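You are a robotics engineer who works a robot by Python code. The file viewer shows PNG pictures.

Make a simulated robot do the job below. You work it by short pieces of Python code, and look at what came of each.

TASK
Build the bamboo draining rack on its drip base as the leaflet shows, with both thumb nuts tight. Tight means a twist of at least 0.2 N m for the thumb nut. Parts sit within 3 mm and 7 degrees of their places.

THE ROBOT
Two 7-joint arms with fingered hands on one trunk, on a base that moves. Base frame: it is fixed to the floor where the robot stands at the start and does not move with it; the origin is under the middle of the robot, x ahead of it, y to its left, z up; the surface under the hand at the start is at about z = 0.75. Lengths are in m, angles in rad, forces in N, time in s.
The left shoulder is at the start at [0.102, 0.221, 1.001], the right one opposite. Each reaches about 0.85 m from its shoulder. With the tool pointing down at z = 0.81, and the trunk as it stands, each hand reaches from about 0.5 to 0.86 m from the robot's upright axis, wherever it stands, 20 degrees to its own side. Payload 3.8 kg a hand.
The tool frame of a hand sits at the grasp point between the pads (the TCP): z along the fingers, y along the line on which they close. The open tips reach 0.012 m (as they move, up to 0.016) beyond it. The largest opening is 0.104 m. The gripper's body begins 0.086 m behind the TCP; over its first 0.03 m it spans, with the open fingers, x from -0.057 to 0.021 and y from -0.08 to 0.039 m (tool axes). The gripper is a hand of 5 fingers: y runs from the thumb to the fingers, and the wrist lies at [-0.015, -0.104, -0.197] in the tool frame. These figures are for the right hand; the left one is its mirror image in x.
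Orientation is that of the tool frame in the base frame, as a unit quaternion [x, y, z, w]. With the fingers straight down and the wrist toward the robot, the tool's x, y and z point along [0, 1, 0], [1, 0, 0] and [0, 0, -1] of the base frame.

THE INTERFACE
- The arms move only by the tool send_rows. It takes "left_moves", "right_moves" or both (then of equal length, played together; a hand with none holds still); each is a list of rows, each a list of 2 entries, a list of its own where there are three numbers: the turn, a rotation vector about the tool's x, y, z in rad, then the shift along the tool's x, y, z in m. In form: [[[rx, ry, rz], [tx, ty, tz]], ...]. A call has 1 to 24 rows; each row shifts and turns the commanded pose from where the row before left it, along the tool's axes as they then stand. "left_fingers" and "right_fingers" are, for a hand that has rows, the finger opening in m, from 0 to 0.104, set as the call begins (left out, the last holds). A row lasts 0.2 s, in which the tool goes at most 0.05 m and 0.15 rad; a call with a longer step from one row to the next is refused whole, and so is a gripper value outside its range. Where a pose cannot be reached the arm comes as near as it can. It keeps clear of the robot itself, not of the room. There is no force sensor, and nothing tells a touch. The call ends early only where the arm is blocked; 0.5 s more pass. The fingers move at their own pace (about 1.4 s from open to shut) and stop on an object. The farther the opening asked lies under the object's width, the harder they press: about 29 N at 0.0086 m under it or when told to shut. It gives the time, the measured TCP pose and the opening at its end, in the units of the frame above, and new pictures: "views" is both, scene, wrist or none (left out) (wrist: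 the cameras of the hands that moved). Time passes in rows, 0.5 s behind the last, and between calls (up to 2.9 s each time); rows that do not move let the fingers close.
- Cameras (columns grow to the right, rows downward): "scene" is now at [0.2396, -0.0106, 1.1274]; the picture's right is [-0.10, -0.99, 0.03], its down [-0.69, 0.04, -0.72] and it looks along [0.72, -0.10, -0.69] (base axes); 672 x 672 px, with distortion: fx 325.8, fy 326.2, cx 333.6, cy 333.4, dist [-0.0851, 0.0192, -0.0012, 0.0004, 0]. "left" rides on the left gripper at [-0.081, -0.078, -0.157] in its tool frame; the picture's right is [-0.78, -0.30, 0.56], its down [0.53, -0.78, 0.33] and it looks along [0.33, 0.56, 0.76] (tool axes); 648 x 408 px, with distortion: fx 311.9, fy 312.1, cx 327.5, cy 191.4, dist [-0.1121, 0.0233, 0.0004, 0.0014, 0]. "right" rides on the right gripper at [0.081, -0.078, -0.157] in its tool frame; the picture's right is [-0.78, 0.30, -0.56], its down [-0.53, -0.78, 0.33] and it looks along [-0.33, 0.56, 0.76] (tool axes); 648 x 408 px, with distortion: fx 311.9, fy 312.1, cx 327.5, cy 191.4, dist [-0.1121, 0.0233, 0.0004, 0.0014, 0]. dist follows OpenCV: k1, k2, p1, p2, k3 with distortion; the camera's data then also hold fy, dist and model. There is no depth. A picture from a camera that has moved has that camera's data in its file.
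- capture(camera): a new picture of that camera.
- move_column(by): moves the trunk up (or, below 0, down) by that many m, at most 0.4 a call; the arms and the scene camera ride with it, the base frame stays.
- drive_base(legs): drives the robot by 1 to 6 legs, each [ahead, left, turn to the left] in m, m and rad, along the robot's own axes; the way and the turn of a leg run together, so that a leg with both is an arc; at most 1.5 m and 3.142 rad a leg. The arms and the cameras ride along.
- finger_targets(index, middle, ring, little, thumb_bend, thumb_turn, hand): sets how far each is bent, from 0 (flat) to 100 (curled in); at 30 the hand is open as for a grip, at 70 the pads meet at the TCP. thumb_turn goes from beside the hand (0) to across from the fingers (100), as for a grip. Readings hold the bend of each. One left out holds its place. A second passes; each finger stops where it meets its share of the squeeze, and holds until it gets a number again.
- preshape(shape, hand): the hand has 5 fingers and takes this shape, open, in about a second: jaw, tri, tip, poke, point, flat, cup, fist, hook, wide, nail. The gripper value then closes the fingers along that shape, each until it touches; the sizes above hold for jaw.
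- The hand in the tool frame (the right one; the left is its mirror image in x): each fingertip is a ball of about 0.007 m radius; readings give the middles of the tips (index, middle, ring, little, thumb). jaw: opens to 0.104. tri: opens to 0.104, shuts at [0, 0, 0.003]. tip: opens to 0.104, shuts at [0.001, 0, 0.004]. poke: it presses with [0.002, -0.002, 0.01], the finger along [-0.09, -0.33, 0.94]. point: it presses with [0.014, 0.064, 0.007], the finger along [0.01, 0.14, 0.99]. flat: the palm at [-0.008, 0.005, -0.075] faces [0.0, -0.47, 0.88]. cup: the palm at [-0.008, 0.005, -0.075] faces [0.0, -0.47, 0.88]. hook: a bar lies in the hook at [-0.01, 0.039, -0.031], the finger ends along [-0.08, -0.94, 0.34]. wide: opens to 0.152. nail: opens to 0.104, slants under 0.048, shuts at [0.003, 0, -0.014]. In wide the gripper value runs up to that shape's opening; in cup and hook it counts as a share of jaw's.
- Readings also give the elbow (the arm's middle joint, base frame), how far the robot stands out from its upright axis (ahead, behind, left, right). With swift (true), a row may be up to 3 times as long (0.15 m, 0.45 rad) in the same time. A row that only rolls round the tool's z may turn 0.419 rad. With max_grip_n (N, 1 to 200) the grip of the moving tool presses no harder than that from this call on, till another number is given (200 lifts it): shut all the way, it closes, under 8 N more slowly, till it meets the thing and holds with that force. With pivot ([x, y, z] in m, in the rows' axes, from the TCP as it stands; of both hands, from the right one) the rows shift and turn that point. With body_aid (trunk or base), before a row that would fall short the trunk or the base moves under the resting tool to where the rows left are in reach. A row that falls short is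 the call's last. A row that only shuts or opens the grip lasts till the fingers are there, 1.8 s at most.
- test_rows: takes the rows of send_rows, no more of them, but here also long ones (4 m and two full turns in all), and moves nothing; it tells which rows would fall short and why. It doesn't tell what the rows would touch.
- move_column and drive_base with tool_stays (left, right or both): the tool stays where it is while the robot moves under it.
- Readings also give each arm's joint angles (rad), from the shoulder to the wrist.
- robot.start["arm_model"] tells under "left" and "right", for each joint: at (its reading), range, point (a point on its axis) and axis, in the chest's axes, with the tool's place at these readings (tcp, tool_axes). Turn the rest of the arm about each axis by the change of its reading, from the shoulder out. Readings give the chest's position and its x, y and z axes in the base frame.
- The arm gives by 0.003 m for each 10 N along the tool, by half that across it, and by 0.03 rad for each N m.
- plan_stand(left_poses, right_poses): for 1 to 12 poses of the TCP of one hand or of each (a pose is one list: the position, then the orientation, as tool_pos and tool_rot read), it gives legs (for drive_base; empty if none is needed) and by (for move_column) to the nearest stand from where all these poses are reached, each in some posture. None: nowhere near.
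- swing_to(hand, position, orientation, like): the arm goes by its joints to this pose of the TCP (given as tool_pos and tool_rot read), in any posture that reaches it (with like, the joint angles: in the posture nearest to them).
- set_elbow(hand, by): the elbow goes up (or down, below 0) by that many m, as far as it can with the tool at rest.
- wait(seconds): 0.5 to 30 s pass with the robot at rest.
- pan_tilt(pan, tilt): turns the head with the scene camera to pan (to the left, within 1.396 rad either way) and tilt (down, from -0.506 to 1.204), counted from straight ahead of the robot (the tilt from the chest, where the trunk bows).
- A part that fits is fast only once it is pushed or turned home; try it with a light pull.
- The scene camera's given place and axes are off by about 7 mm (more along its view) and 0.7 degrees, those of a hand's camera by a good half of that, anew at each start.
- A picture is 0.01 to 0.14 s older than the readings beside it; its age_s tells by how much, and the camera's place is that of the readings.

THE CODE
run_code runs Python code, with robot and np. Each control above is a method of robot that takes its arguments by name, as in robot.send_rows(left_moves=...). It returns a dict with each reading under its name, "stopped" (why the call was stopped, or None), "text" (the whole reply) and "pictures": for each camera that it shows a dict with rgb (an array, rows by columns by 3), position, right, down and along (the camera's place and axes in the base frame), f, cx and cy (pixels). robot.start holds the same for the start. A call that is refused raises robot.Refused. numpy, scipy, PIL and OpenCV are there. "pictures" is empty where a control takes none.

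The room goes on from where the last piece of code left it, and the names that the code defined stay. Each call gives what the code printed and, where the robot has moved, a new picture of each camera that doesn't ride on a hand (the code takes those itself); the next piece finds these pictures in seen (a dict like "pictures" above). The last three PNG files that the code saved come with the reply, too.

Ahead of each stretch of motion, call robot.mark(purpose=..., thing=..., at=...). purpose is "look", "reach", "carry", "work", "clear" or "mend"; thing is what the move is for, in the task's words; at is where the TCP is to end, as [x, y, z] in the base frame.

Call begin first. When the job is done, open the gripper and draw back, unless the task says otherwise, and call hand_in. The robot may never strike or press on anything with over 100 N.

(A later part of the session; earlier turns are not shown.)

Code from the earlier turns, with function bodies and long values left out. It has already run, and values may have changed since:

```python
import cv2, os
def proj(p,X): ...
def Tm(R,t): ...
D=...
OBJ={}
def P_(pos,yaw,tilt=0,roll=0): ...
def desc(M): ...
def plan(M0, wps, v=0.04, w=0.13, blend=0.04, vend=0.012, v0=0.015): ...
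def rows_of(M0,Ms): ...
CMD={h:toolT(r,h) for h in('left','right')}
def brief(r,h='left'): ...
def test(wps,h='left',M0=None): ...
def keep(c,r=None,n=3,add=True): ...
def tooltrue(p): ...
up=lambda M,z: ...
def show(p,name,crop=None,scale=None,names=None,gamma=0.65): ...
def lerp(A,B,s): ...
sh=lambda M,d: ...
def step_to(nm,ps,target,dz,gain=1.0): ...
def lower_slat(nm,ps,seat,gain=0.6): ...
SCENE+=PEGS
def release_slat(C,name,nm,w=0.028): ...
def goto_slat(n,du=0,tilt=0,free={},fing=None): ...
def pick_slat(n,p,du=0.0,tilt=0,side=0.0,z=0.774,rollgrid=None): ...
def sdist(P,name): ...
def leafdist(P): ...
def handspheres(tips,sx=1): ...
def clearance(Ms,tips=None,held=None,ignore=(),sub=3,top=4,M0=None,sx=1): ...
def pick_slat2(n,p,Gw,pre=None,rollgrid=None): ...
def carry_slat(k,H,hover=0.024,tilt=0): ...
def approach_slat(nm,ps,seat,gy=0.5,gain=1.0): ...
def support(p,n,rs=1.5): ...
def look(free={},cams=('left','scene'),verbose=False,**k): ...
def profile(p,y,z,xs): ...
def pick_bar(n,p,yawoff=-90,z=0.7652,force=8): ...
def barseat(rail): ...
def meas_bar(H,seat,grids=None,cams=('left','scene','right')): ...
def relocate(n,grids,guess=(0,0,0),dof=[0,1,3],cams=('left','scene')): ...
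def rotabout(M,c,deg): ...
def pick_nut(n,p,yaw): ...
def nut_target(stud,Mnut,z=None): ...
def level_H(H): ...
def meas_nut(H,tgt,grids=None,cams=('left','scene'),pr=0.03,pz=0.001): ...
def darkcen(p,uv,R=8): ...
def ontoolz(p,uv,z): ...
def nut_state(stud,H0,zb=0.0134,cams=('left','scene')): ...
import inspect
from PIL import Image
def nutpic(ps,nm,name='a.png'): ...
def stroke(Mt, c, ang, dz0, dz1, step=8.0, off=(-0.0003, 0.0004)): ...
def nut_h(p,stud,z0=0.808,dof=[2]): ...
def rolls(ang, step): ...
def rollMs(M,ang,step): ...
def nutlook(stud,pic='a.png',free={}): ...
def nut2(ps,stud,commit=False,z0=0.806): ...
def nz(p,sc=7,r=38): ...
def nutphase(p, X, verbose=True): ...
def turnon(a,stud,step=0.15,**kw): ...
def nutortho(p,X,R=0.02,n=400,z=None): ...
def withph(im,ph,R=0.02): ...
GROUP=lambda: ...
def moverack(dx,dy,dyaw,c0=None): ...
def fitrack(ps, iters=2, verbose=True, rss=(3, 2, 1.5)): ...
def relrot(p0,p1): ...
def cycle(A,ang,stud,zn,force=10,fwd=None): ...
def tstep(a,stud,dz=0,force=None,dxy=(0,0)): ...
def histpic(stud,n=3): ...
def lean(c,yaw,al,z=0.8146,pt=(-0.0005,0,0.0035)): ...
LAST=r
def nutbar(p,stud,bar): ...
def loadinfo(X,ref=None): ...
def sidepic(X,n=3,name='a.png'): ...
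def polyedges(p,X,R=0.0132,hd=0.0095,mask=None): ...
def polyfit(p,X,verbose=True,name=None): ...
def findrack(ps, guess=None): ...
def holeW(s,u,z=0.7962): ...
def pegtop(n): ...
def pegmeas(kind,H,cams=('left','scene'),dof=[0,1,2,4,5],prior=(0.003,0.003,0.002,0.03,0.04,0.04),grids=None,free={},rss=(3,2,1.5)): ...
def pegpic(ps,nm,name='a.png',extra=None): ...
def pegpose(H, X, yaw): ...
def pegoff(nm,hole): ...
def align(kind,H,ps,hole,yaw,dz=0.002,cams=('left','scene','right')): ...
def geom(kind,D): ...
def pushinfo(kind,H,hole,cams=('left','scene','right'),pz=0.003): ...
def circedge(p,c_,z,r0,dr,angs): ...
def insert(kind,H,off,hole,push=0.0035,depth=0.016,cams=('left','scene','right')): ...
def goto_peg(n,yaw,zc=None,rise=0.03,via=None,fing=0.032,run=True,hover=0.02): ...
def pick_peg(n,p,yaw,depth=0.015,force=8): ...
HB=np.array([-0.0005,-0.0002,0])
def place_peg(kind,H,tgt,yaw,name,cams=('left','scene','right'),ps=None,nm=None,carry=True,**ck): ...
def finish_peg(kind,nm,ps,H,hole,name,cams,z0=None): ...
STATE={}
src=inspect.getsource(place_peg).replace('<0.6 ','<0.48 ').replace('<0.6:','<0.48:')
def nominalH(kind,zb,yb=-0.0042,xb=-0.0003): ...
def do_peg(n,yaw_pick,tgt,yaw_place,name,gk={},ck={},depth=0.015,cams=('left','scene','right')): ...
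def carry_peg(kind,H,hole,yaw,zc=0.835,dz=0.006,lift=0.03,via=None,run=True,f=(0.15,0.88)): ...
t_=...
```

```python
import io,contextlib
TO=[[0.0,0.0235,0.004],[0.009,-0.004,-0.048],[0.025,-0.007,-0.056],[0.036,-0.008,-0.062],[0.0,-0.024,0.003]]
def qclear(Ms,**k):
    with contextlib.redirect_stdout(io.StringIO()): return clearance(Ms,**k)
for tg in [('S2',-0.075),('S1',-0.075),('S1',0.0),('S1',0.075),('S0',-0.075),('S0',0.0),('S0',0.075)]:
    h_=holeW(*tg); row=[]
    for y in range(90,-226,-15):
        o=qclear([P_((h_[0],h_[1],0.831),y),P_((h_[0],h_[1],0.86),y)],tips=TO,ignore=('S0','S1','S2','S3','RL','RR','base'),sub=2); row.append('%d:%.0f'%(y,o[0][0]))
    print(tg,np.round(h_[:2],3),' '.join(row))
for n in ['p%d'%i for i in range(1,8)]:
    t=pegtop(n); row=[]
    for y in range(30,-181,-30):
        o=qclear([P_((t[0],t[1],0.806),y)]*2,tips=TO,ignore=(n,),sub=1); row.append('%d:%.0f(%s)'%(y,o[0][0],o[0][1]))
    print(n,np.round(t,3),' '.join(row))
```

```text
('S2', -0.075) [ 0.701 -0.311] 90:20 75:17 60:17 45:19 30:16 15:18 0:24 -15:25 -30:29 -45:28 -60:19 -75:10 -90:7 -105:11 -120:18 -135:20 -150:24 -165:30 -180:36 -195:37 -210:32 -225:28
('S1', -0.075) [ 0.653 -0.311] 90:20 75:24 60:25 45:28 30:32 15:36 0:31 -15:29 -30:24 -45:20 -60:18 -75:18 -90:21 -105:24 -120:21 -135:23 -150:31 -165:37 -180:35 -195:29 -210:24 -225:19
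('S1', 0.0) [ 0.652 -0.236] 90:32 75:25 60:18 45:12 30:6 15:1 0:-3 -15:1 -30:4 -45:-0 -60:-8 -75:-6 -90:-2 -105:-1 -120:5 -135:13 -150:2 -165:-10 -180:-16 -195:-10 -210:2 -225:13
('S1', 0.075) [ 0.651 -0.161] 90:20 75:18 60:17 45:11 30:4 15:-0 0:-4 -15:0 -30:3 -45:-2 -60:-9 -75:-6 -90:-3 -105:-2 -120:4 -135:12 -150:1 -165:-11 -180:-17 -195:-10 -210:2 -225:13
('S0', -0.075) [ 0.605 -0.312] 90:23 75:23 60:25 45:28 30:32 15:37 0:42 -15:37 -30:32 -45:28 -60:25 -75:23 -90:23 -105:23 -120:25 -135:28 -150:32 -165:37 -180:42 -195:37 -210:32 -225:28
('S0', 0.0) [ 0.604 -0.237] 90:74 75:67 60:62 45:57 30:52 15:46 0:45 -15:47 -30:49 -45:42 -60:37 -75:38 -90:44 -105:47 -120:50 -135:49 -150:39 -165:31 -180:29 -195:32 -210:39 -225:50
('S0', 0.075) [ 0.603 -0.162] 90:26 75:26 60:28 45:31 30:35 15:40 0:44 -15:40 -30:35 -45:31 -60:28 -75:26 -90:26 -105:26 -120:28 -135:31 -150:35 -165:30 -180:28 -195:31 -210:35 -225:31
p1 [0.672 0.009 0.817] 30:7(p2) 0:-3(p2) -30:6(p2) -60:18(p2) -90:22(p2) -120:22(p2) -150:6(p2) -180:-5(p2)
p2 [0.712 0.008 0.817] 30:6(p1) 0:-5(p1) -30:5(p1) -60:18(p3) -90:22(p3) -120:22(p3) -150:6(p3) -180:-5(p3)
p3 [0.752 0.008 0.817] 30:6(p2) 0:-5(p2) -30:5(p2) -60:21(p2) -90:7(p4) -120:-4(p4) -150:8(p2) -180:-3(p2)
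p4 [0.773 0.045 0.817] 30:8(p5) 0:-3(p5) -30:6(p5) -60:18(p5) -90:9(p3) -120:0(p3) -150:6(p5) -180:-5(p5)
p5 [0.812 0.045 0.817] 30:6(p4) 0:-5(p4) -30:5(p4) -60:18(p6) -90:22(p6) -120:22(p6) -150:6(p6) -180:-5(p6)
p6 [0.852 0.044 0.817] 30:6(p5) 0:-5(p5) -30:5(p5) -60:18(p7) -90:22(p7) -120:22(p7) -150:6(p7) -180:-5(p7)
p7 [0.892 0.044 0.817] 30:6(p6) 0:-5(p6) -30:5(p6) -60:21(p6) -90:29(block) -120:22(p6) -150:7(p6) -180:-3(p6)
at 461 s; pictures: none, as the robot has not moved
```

```python
import inspect
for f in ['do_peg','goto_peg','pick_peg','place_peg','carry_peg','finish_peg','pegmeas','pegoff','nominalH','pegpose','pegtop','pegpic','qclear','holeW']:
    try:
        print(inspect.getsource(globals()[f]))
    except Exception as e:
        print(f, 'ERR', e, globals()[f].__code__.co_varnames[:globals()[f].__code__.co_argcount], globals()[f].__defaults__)
p=keep('scene')
show(p,'a.png')
```

```text
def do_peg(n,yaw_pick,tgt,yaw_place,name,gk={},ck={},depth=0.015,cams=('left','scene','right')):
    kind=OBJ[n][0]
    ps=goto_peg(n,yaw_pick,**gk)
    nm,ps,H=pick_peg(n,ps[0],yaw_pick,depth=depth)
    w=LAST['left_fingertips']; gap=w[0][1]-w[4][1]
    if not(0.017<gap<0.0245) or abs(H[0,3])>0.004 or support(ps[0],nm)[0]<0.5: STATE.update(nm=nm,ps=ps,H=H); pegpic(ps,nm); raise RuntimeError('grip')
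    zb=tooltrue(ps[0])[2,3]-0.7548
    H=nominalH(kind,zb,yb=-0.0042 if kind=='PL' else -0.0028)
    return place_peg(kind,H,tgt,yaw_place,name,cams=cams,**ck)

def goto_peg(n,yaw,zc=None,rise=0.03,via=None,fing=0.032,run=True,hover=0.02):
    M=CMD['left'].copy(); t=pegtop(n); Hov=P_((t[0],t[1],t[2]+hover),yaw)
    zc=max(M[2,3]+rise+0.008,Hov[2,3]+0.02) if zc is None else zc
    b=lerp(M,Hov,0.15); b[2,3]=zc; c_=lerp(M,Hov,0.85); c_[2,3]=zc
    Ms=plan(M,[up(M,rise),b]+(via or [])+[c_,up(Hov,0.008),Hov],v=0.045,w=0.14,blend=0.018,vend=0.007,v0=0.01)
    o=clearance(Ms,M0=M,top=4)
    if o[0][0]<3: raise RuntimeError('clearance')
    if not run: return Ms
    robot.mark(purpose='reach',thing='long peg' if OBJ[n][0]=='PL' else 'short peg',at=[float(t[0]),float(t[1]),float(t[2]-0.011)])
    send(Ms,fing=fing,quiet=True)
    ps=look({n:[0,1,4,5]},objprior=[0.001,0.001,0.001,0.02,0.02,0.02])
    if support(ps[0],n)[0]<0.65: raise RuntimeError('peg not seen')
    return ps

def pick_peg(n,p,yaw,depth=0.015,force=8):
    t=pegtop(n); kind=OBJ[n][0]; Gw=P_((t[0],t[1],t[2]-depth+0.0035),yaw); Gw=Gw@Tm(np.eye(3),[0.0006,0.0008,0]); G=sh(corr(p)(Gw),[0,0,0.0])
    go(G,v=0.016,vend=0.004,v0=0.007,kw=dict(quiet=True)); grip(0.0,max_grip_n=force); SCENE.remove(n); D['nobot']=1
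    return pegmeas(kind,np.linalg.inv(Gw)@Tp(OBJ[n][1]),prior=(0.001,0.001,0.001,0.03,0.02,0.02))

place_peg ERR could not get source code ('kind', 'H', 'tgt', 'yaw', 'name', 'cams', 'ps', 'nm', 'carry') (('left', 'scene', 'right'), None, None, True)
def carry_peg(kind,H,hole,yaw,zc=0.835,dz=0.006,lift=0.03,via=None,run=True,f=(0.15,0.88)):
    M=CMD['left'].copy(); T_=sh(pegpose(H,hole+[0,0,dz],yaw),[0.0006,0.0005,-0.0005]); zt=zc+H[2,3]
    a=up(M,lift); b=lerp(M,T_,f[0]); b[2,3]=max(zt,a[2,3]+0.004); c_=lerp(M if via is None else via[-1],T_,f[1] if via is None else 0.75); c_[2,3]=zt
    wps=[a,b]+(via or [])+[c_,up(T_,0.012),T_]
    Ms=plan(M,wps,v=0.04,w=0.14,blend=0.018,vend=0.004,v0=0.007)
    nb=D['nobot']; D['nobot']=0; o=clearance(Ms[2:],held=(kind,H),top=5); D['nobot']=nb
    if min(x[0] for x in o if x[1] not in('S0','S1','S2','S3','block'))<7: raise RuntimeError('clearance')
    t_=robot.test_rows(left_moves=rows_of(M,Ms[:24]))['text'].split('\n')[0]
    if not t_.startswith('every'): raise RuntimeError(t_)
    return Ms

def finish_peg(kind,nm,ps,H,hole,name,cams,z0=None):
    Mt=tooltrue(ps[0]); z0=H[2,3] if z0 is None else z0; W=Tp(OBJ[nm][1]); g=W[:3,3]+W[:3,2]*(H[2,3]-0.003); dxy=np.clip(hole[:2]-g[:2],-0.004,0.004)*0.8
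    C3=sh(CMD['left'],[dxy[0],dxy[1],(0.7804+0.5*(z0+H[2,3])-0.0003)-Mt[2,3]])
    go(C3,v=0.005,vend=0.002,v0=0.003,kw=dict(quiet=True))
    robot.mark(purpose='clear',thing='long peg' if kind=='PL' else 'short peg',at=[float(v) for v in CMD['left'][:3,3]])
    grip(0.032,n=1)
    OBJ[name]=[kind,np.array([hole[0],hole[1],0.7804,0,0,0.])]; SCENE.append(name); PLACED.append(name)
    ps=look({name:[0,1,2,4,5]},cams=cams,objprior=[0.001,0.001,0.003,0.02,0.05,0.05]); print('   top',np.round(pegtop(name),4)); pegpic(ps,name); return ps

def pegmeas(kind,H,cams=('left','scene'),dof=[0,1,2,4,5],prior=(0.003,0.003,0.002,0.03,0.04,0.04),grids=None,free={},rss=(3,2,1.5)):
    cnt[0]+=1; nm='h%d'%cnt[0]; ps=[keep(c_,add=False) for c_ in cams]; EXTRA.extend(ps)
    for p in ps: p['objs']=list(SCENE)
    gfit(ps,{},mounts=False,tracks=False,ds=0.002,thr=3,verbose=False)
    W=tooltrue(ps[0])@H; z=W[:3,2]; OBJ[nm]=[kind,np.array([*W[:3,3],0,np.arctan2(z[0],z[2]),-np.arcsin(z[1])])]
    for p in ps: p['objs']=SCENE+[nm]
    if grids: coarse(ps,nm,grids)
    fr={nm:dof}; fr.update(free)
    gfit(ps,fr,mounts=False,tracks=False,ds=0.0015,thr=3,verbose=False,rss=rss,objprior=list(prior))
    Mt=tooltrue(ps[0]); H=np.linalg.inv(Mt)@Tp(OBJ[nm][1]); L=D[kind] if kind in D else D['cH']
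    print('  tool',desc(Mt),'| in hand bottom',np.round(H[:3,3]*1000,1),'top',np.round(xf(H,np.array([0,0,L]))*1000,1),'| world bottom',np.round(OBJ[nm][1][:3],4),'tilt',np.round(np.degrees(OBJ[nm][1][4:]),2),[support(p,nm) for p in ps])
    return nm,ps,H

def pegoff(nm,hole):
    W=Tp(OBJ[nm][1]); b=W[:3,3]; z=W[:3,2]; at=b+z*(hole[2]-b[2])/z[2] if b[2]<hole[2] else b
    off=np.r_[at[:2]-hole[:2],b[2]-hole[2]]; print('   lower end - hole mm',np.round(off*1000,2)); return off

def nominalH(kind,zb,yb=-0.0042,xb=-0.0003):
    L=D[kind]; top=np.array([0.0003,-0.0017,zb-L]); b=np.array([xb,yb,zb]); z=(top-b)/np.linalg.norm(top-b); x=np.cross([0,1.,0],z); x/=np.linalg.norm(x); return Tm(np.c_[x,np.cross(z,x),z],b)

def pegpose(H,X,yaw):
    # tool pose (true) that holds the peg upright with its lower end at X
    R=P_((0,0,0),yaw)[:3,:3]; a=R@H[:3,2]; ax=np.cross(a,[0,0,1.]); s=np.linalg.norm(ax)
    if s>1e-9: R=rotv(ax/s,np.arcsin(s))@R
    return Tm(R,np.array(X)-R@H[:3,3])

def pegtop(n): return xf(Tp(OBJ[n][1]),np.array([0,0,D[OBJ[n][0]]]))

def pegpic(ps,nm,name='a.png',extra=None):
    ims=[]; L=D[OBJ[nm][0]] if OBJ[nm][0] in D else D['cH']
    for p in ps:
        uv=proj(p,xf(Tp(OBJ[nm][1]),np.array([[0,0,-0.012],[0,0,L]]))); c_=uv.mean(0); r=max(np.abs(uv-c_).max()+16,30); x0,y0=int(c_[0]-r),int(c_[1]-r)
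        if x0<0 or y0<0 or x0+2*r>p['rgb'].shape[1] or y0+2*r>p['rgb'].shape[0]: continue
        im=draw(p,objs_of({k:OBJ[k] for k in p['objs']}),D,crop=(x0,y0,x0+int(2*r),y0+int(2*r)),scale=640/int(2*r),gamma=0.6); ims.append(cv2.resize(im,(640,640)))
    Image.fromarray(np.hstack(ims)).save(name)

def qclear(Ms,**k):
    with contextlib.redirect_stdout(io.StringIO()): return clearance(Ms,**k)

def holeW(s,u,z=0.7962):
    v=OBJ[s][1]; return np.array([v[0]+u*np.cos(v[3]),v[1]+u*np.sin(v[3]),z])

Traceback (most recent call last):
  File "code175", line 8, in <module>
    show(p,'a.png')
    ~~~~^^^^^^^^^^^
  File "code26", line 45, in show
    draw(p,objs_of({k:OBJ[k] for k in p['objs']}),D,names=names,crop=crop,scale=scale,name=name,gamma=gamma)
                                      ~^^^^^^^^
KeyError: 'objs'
at 461 s; pictures: none, as the robot has not moved
```

```python
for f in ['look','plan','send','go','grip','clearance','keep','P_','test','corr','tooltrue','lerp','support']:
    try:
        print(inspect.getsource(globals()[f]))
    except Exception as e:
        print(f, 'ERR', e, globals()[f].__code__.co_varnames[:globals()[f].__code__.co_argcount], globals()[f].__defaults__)
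import dis
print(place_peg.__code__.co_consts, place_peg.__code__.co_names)
p['objs']=list(SCENE)
print(SCENE)
show(p,'a.png',scale=1.6)
Image.fromarray(cv2.resize(p['rgb'],None,fx=1.6,fy=1.6,interpolation=cv2.INTER_CUBIC)).save('b.png')
```

```text
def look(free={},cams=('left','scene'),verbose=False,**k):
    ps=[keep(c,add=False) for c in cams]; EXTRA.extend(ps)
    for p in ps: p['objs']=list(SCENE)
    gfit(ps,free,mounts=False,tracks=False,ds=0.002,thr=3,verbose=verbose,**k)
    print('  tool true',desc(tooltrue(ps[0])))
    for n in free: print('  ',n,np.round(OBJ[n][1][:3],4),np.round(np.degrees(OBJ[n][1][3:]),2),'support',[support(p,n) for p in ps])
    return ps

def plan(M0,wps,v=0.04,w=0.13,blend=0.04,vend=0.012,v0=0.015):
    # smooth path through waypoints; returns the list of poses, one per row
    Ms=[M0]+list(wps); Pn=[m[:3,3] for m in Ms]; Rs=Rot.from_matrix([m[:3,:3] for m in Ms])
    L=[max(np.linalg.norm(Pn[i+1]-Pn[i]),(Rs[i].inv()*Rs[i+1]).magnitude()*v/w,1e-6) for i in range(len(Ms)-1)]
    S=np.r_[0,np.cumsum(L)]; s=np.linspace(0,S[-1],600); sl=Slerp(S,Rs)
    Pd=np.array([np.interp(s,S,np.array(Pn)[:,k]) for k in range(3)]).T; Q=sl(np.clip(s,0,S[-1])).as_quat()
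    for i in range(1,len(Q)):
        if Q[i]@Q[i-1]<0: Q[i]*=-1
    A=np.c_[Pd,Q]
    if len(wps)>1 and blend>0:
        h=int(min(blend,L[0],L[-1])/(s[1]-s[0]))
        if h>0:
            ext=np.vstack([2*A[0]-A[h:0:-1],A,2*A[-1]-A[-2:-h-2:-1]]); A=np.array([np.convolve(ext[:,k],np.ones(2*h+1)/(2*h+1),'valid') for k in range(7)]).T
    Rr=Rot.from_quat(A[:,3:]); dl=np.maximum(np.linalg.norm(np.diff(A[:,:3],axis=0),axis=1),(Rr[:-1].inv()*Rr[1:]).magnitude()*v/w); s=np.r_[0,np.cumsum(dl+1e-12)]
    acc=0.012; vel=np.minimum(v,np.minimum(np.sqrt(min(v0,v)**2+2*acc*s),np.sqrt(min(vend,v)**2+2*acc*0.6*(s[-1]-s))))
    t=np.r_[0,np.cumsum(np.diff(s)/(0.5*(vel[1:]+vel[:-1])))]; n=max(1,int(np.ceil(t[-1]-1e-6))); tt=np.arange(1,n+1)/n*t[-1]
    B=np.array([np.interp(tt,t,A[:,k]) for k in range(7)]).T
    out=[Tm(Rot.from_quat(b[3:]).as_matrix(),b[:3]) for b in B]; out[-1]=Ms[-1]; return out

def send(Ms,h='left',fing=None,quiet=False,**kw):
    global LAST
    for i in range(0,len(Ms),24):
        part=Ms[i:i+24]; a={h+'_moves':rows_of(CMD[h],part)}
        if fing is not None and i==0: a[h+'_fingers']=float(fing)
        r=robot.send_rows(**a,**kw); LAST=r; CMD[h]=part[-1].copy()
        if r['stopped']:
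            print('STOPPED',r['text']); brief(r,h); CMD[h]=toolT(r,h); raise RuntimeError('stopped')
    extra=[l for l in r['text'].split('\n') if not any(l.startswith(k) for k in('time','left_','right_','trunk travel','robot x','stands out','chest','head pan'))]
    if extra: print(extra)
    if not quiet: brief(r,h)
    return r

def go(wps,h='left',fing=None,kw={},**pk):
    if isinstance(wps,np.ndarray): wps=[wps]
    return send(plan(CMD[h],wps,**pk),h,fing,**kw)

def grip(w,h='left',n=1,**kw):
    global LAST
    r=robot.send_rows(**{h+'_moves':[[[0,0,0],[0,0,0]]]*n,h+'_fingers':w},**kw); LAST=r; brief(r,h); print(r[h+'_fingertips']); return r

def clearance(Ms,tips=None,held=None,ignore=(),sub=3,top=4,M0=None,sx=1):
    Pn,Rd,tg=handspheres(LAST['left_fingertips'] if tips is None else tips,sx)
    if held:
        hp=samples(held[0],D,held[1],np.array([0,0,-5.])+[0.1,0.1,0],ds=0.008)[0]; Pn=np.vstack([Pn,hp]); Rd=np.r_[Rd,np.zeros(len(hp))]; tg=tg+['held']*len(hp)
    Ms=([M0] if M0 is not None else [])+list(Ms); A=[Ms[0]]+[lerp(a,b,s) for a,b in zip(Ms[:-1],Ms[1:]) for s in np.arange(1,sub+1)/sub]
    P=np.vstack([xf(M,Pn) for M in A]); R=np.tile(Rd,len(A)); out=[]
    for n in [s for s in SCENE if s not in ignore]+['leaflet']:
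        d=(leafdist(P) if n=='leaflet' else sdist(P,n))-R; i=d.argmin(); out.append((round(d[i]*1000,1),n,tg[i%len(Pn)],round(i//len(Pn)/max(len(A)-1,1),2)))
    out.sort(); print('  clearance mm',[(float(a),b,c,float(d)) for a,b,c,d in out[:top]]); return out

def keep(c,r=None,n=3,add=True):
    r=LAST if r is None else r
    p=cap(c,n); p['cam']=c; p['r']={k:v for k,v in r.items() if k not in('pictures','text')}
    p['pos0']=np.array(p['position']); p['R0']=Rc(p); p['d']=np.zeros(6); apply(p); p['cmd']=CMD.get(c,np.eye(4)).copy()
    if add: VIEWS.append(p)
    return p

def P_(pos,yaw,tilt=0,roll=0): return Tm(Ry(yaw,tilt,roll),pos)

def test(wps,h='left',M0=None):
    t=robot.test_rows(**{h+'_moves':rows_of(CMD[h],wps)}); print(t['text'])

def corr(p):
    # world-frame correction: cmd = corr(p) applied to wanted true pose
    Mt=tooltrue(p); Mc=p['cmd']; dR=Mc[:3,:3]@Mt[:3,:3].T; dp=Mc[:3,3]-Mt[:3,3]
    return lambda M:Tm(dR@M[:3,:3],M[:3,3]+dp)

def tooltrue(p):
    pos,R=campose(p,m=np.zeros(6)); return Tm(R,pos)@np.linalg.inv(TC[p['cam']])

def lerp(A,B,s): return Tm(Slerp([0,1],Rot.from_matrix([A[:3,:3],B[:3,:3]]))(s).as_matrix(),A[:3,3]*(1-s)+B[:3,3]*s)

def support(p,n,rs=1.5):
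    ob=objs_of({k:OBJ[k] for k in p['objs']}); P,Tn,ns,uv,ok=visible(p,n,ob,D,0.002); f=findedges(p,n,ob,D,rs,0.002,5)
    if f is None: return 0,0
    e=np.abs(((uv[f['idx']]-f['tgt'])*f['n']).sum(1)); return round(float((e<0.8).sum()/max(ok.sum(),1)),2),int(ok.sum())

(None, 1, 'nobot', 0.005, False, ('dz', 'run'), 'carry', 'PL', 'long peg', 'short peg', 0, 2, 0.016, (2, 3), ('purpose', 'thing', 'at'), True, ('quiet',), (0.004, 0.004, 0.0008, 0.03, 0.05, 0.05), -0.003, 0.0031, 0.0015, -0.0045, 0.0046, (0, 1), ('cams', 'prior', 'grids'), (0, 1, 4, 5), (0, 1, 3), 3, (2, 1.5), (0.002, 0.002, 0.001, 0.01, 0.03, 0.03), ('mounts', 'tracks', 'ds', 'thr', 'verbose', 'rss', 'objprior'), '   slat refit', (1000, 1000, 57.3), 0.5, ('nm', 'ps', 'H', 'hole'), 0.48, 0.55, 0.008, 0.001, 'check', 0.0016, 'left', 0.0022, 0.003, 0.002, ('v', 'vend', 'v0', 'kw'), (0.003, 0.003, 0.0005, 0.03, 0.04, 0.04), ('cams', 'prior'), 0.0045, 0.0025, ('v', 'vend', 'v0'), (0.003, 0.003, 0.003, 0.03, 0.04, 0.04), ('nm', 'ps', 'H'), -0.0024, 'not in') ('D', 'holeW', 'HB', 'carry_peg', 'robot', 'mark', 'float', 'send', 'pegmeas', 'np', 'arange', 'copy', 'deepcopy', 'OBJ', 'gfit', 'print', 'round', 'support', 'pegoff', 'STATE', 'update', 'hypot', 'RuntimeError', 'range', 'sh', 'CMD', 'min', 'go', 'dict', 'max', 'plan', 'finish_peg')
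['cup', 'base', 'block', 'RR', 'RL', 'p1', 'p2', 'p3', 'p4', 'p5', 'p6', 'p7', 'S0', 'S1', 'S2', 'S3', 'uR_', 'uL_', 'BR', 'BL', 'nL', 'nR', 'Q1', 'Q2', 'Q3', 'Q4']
at 461 s; pictures: a.png, b.png
```

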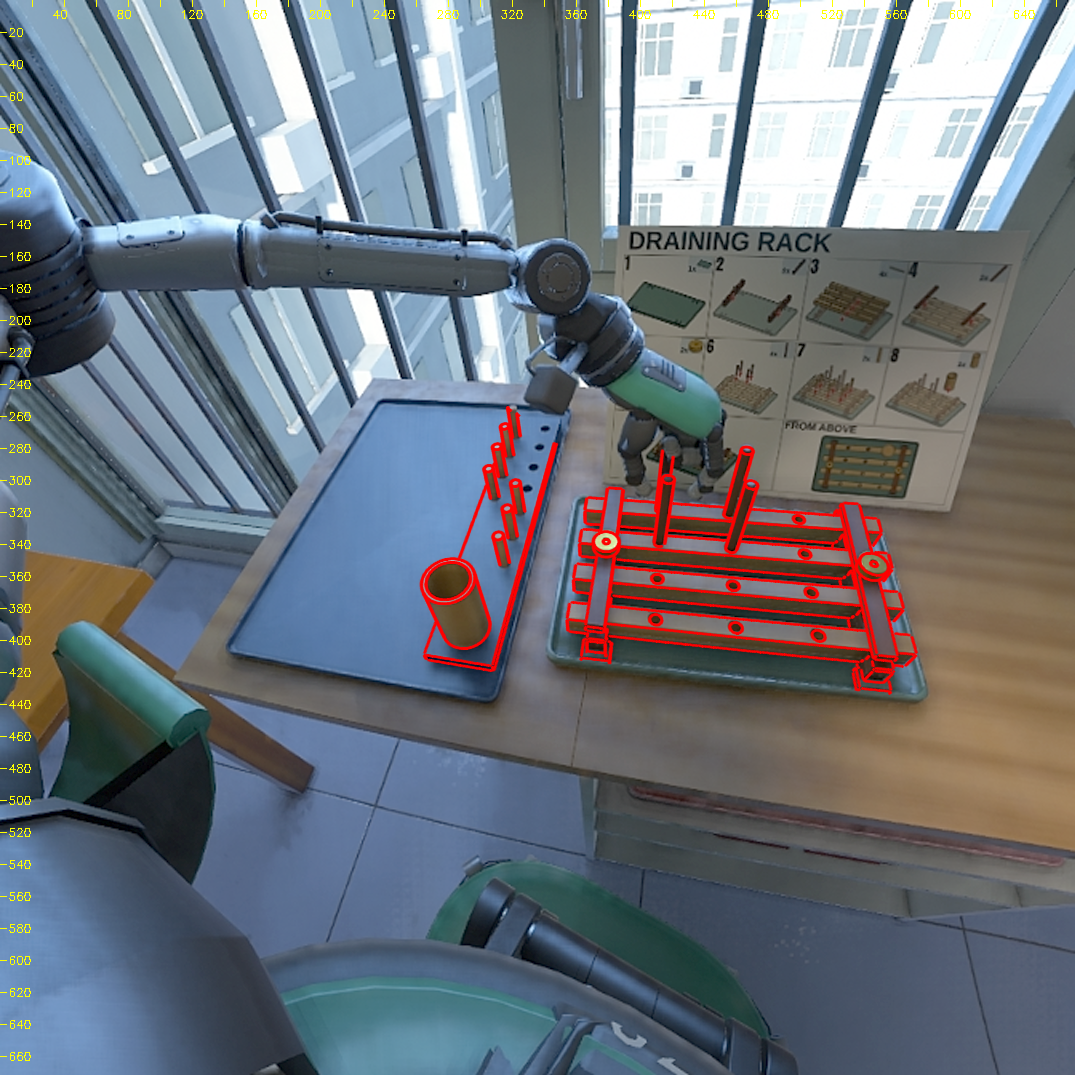

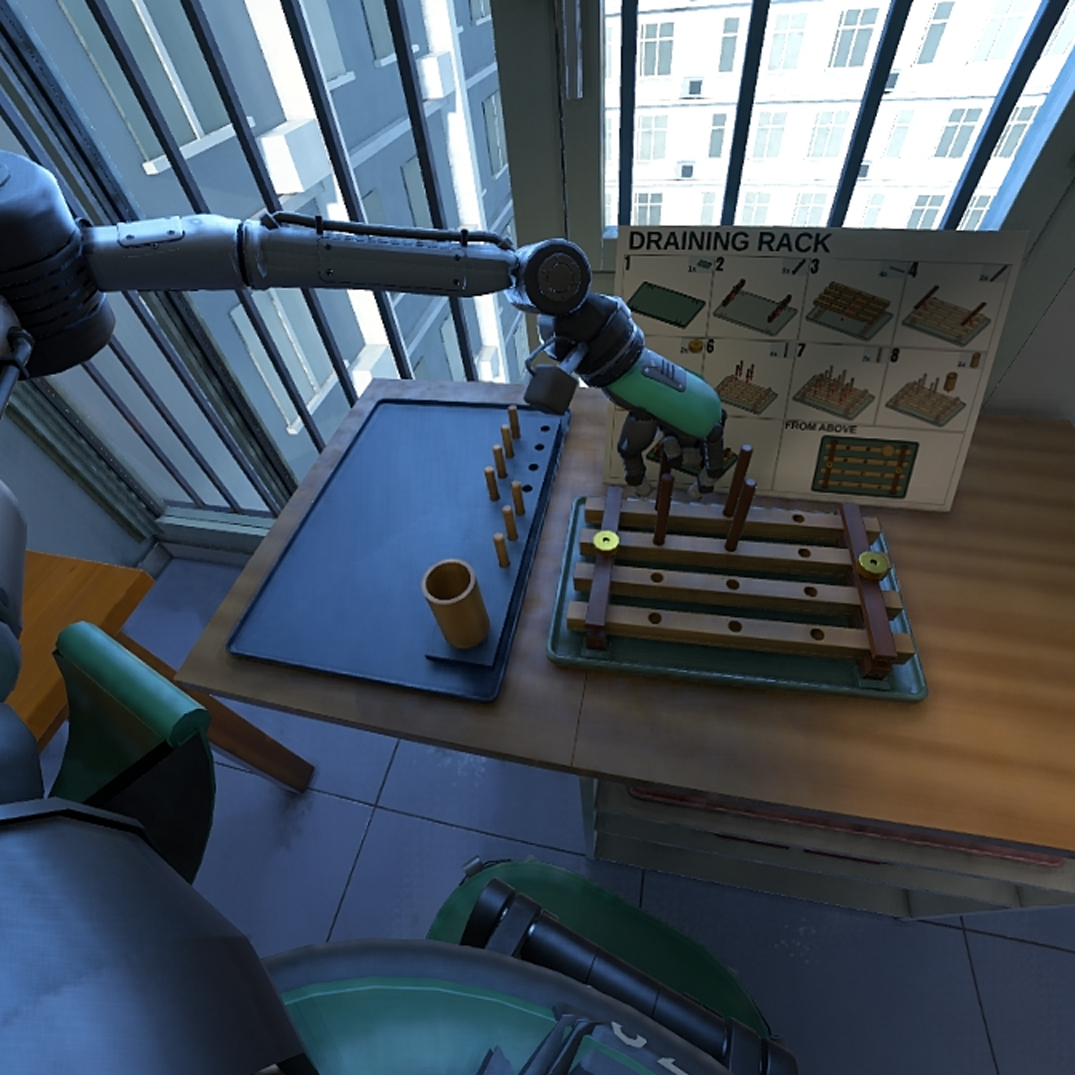

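```python
print(TO, HB)
print(LAST['left_fingertips'], LAST['left_joints'] if 'left_joints' in LAST else LAST.keys())
for tgt in [('S1',0.0),('S1',0.075)]:
    h=holeW(*tgt); print(tgt,np.round(h,4))
    for yaw in [-150,-135,-120,-105,-90,-60,-30,0,20,30,45,60,75]:
        row=[]
        for roll in [0,15,25,-15,-25]:
            M=P_((h[0],h[1],0.831),yaw,0,roll)
            o=qclear([M,up(M,0.03),up(M,0.07)],tips=TO,top=1)
            row.append('%5.1f %s/%s'%(o[0][0],o[0][1],o[0][2]))
        t=robot.test_rows(left_moves=rows_of(CMD['left'],[P_((0.65,-0.1,0.92),(yaw-90)/2),P_((h[0],h[1],0.9),yaw),P_((h[0],h[1],0.831),yaw)]))['text'].split('\n')[0]
        print(yaw,row,t[:40])
```

```text
[[0.0, 0.0235, 0.004], [0.009, -0.004, -0.048], [0.025, -0.007, -0.056], [0.036, -0.008, -0.062], [0.0, -0.024, 0.003]] [-0.0005 -0.0002  0.    ]
[[0.0003, 0.0238, 0.0041], [0.0096, -0.0041, -0.0479], [0.0248, -0.0068, -0.056], [0.036, -0.0081, -0.062], [0.0002, -0.024, 0.0025]] dict_keys(['stopped', 'text', 'time', 'left_tool_pos', 'left_tool_rot', 'left_grip_width', 'left_shape', 'left_bend', 'left_fingertips', 'left_joint angles', 'left_elbow', 'right_tool_pos', 'right_tool_rot', 'right_grip_width', 'right_shape', 'right_bend', 'right_fingertips', 'right_joint angles', 'right_elbow', "left joints allow a turn about the tool's z of", 'trunk travel left (down, up)', 'robot x, y, heading', 'stands out', 'chest position', 'chest axes', 'head pan, tilt', 'pictures'])
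('S1', 0.0) [ 0.652  -0.2361  0.7962]
-150 ['  1.6 Q2/th', ' 13.2 Q2/th', ' 13.2 Q4/th', '-13.5 Q2/th', '-19.0 Q2/th'] every row is in reach
-135 [' 13.1 Q2/th', ' 17.9 Q2/f3', ' 18.7 Q4/th', ' -2.5 Q2/th', '-11.4 Q2/th'] every row is in reach
-120 ['  4.8 Q2/f3', ' 13.9 Q2/f3', ' 22.1 Q2/f3', '  4.7 Q2/f2', '  0.2 Q2/th'] every row is in reach
-105 [' -1.1 Q2/f3', ' 12.1 Q2/f3', ' 22.2 Q2/f3', ' -6.5 Q2/f3', ' -7.1 Q2/f2'] every row is in reach
-90 [' -1.9 Q2/f3', ' 11.9 Q2/f3', ' 22.1 Q2/f3', '-11.2 Q2/f3', ' -7.8 Q2/f3'] every row is in reach
-60 [' -8.1 Q2/f3', '  4.4 Q2/f3', ' 14.0 Q2/f3', '-13.1 Q2/f2', '-10.3 Q2/f2'] every row is in reach
-30 ['  4.4 Q2/f2', '  8.9 Q2/f3', ' 11.2 Q2/f3', '  1.6 Q2/f0', ' -3.9 Q2/f0'] every row is in reach
0 [' -3.4 Q2/f0', ' -0.5 Q2/f0', '  3.0 Q2/f0', ' -0.6 Q2/f0', '  2.8 Q2/f0'] every row is in reach
20 ['  2.6 Q2/f0', ' -3.6 Q2/f0', ' -6.0 Q2/f0', ' 10.5 Q2/f0', ' 11.7 Q2/f0'] every row is in reach
30 ['  5.7 Q2/f0', ' -3.4 Q2/f0', ' -6.5 Q2/f0', ' 15.1 Q2/f0', ' 15.5 Q2/f0'] every row is in reach
45 [' 12.0 Q2/f0', ' -3.6 Q2/f0', '-10.1 Q2/f0', ' 21.3 Q2/f0', ' 20.7 Q2/f0'] every row is in reach
60 [' 18.2 Q2/f0', '  0.5 Q2/f0', '-10.8 Q2/f0', ' 24.4 S1/f0', ' 24.7 S1/f0'] every row is in reach
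75 [' 24.1 S1/f0', '  7.8 Q2/f0', ' -2.0 Q2/f0', ' 24.2 S1/f0', ' 24.5 S1/f0'] every row is in reach
('S1', 0.075) [ 0.6513 -0.1611  0.7962]
-150 ['  0.9 Q4/th', ' 12.5 Q4/th', ' 14.1 Q4/th', '-13.9 Q4/th', '-18.0 Q4/th'] every row is in reach
-135 [' 12.3 Q4/th', ' 17.0 Q4/f3', ' 17.8 nL/th', ' -3.4 Q4/th', '-11.6 Q4/th'] every row is in reach
-120 ['  4.0 Q4/f3', ' 12.9 Q4/f3', ' 16.1 nL/th', '  4.3 Q4/f2', ' -0.4 Q4/th'] every row is in reach
-105 [' -2.0 Q4/f3', ' 11.0 Q4/f3', ' 16.7 nL/th', ' -6.0 Q4/f3', ' -7.1 Q4/f2'] every row is in reach
-90 [' -2.9 Q4/f3', ' 10.8 Q4/f3', ' 19.1 nL/th', '-10.9 Q4/f3', ' -6.7 Q4/f3'] every row is in reach
-60 [' -9.1 Q4/f3', '  3.5 Q4/f3', ' 13.1 Q4/f3', '-14.1 Q4/f2', '-10.7 Q4/f2'] every row is in reach
-30 ['  3.2 Q4/f2', '  7.7 Q4/f3', ' 10.1 Q4/f3', '  1.1 Q4/f0', ' -4.7 Q4/f0'] every row is in reach
0 [' -4.3 Q4/f0', ' -1.1 Q4/f0', '  2.4 Q4/f0', ' -1.5 Q4/f0', '  2.0 Q4/f0'] every row is in reach
20 ['  1.6 Q4/f0', ' -4.5 Q4/f0', ' -6.9 Q4/f0', '  9.7 Q4/f0', ' 11.0 Q4/f0'] every row is in reach
30 ['  4.5 Q4/f0', ' -4.5 Q4/f0', ' -7.4 Q4/f0', ' 14.4 Q4/f0', ' 14.9 Q4/f0'] every row is in reach
45 [' 10.6 Q4/f0', ' -5.1 Q4/f0', '-11.0 Q4/f0', ' 19.6 nL/f0', ' 19.3 nL/f0'] every row is in reach
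60 [' 16.9 Q4/f0', ' -0.8 Q4/f0', '-11.6 Q4/f0', ' 17.4 nL/f0', ' 17.3 nL/f0'] every row is in reach
75 [' 17.6 nL/f0', '  6.5 Q4/f0', ' -2.9 Q4/f0', ' 17.5 nL/f0', ' 17.4 nL/f0'] every row is in reach
at 461 s; pictures: scene
```

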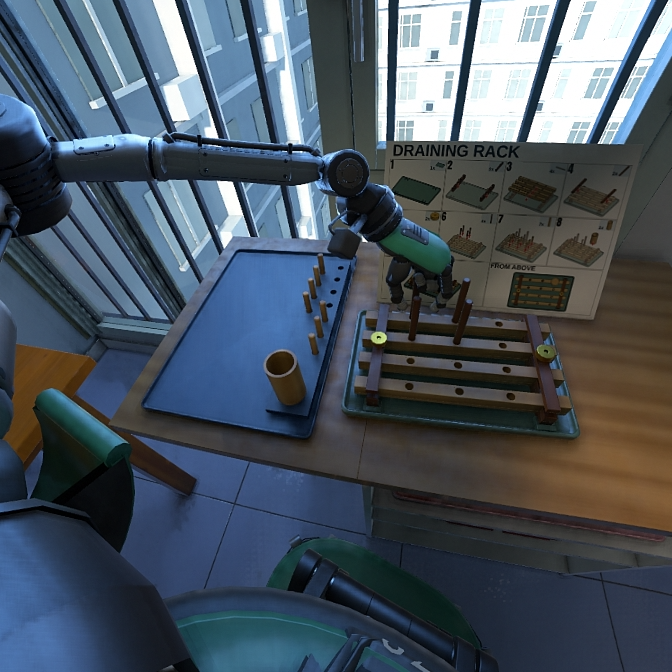

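```python
for n in ['p%d'%i for i in range(1,8)]: print(n,np.round(OBJ[n][1],4),np.round(pegtop(n),4))
Ms=goto_peg('p7',-50,run=False); print(len(Ms)); test(Ms[:24])
t=pegtop('p7'); G=P_((t[0],t[1],t[2]-0.0115),-50)
test([Ms[-1],G,up(G,0.03),P_((0.86,-0.01,0.957),-50),P_((0.72,-0.27,0.957),-45),P_((0.701,-0.311,0.831),-45)])
```

```text
p1 [0.6717 0.0089 0.7552 0.     0.     0.    ] [0.6717 0.0089 0.8167]
p2 [0.7115 0.0083 0.7552 0.     0.     0.    ] [0.7115 0.0083 0.8167]
p3 [0.7516 0.0076 0.7552 0.     0.     0.    ] [0.7516 0.0076 0.8167]
p4 [0.7725 0.0454 0.7552 0.     0.     0.    ] [0.7725 0.0454 0.8167]
p5 [0.8124 0.0448 0.7552 0.     0.     0.    ] [0.8124 0.0448 0.8167]
p6 [0.8522 0.0441 0.7552 0.     0.     0.    ] [0.8522 0.0441 0.8167]
p7 [0.8922 0.0436 0.7552 0.     0.     0.    ] [0.8922 0.0436 0.8167]
  clearance mm [(8.2, 'Q4', 'th', 0.08), (14.6, 'Q3', 'f0', 0.25), (17.6, 'p7', 'f0', 1.0), (23.4, 'p6', 'th', 1.0)]
12
every row is in reach
left fingertips at the last pose, as now bent (base frame): [[0.908, 0.026, 0.833], [0.896, 0.053, 0.885], [0.907, 0.066, 0.892], [0.914, 0.073, 0.899], [0.877, 0.062, 0.834]]
every row is in reach
left fingertips at the last pose, as now bent (base frame): [[0.719, -0.328, 0.828], [0.706, -0.302, 0.88], [0.715, -0.289, 0.887], [0.722, -0.28, 0.894], [0.685, -0.294, 0.829]]
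at 461 s; pictures: scene
```

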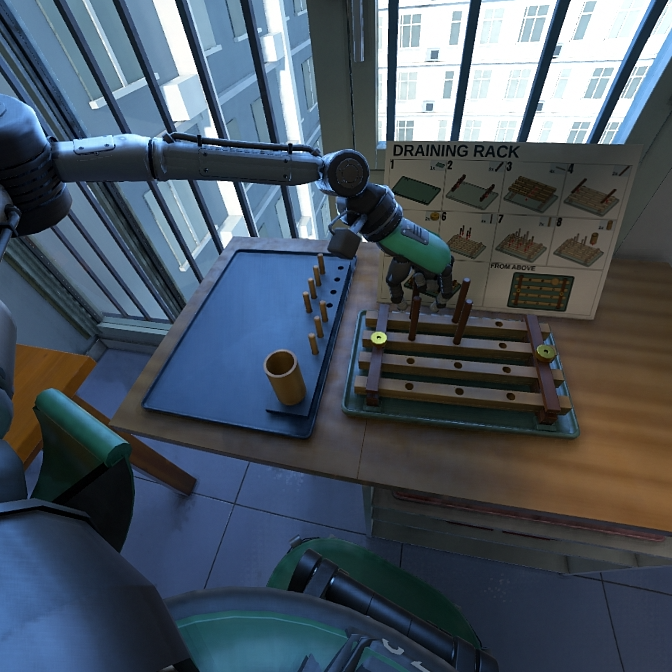

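```python
ps=goto_peg('p7',-50)
nm,ps,H=pick_peg('p7',ps[0],-50)
pegpic(ps,nm)
```

```text
clearance mm [(8.2, 'Q4', 'th', 0.08), (14.6, 'Q3', 'f0', 0.25), (17.6, 'p7', 'f0', 1.0), (23.4, 'p6', 'th', 1.0)]
["left joints allow a turn about the tool's z of: [0.698, -0.349]"]
  tool true p [0.8933 0.043  0.8361] yaw -49.82 pitch -0.49 roll -0.07
   p7 [0.8921 0.0434 0.7552] [ 0.   -0.48 -0.15] support [(0.84, 90), (0.92, 88)]
["left joints allow a turn about the tool's z of: [0.698, -0.175]"]
t 466.4 stopped None | p [0.8922 0.0439 0.8056] yaw -49.76 pitch 0.07 roll 0.15 | dev mm [ 0.8  0.  -0.2] rot mrad [-4.7 -5.7  7.3] | w 0.009 elbow [0.5475, 0.236, 1.1172] q [1.813, 0.974, -2.07, 1.168, 2.229, -0.634, -0.714]
[[-0.0015, 0.0081, 0.0039], [0.007, -0.003, -0.053], [0.025, -0.0069, -0.0598], [0.0359, -0.0069, -0.0659], [0.0005, -0.0133, 0.0034]]
  tool p [0.8934 0.0436 0.8059] yaw -49.77 pitch -0.03 roll 0.11 | in hand bottom [-0.2 -0.6 49.6] top [  0.1  -1.8 -11.8] | world bottom [0.8929 0.044  0.7563] tilt [-0.59 -1.02] [(0.72, 54), (0.93, 56)]
at 466 s; pictures: scene, a.png
```

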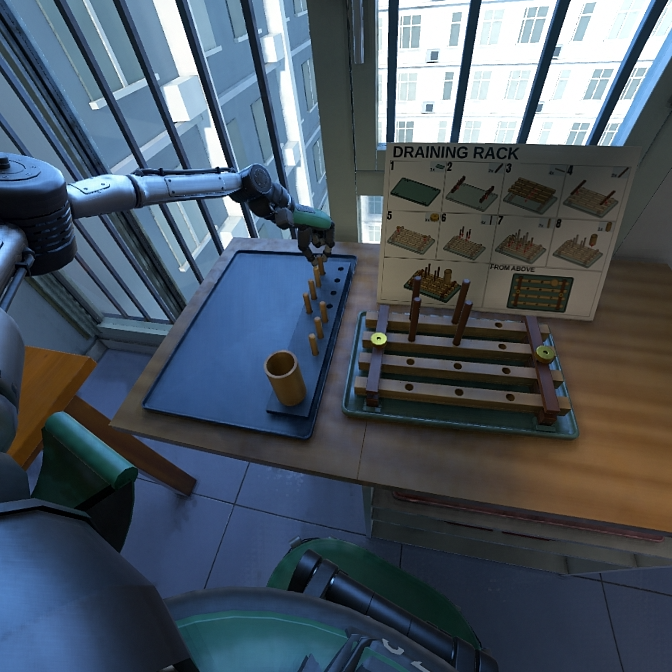

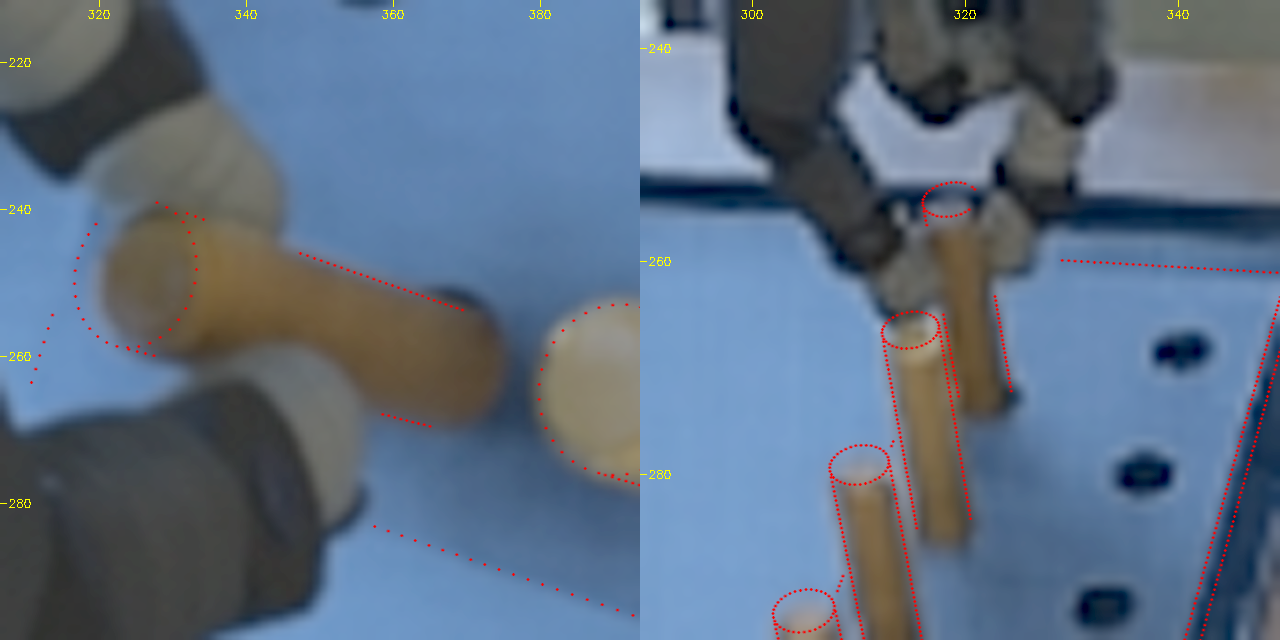

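```python
zb=tooltrue(ps[0])[2,3]-0.7548
H=nominalH('PS',zb,yb=-0.0030)
ps=place_peg('PS',H,('S2',-0.075),-45,'K1',zc=0.907,lift=0.035,f=(0.2,0.93))
```

```text
clearance mm [(5.5, 'S2', 'held', 1.0), (18.2, 'Q1', 'held', 0.58), (21.8, 'p6', 'held', 0.0), (25.8, 'Q3', 'held', 0.44), (30.2, 'Q2', 'held', 0.6)]
["left joints allow a turn about the tool's z of: [0.349, -2.269]"]
  tool p [ 0.7029 -0.3129  0.8536] yaw -44.79 pitch -1.43 roll 0.56 | in hand bottom [-1.9 -1.5 51. ] top [ -1.4  -2.5 -10.5] | world bottom [ 0.7017 -0.3138  0.8025] tilt [-1.74 -1.62] [(0.72, 61), (0.93, 43), (0.85, 26)]
   slat refit [ 0.07  0.24 -0.06] (0.88, 258)
   lower end - hole mm [ 1.46 -3.19  6.34]
["left joints allow a turn about the tool's z of: [0.349, -2.269]"]
  tool p [ 0.701  -0.3093  0.8491] yaw -44.84 pitch -1.48 roll 0.55 | in hand bottom [-1.8 -2.  50.9] top [ -1.3  -2.2 -10.6] | world bottom [ 0.6996 -0.3097  0.7982] tilt [-1.26 -1.07] [(0.82, 56), (0.83, 47), (0.77, 31)]
   lower end - hole mm [-0.85  0.96  1.99]
["left joints allow a turn about the tool's z of: [0.349, -2.269]"]
  tool p [ 0.7016 -0.311   0.8429] yaw -44.84 pitch -1.43 roll 0.50 | in hand bottom [-1.2 -2.5 47.5] top [ -3.1  -3.  -14. ] | world bottom [ 0.7002 -0.3107  0.7954] tilt [-2.99  0.29] [(0.88, 66), (0.81, 52), (0.81, 37)]
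   lower end - hole mm [-0.33  0.   -0.83]
Traceback (most recent call last):
  File "code180", line 3, in <module>
    ps=place_peg('PS',H,('S2',-0.075),-45,'K1',zc=0.907,lift=0.035,f=(0.2,0.93))
RuntimeError: not in
at 472 s; pictures: scene
```

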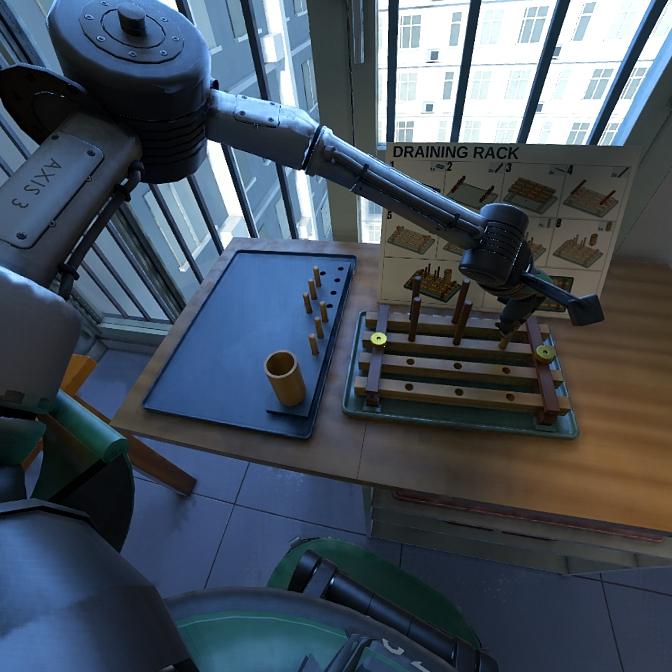

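```python
nm,ps,H=STATE['nm'],STATE['ps'],STATE['H']; hole=holeW('S2',-0.075)
pegpic(ps,nm)
ims=[]
for p in ps:
    uv=proj(p,np.array([hole+[0,0,0.025]]))[0]; r=50 if p['cam']=='left' else 30
    c=p['rgb'][int(uv[1]-r):int(uv[1]+r),int(uv[0]-r):int(uv[0]+r)]
    ims.append(cv2.resize((255*(c/255.)**0.6).astype(np.uint8),(640,640),interpolation=cv2.INTER_CUBIC))
Image.fromarray(np.hstack(ims)).save('b.png')
print(LAST['left_fingertips'],desc(CMD['left'])); brief(LAST,'left')
```

```text
[[-0.0012, 0.0084, 0.0038], [0.0078, -0.0025, -0.0594], [0.0247, -0.0048, -0.0654], [0.0363, -0.0049, -0.0702], [-0.0015, -0.0128, 0.0016]] p [ 0.7014 -0.3098  0.8413] yaw -45.01 pitch -1.21 roll 0.56
t 472.4 stopped None | p [ 0.7041 -0.3111  0.843 ] yaw -44.83 pitch -1.35 roll 0.56 | dev mm [ 2.7 -1.3  1.7] rot mrad [-1.7 -1.7  3.1] | w 0.0081 elbow [0.5853, 0.0637, 1.1959] q [2.059, 0.332, -2.18, 1.703, 1.098, -0.661, 1.225]
at 472 s; pictures: a.png, b.png
```

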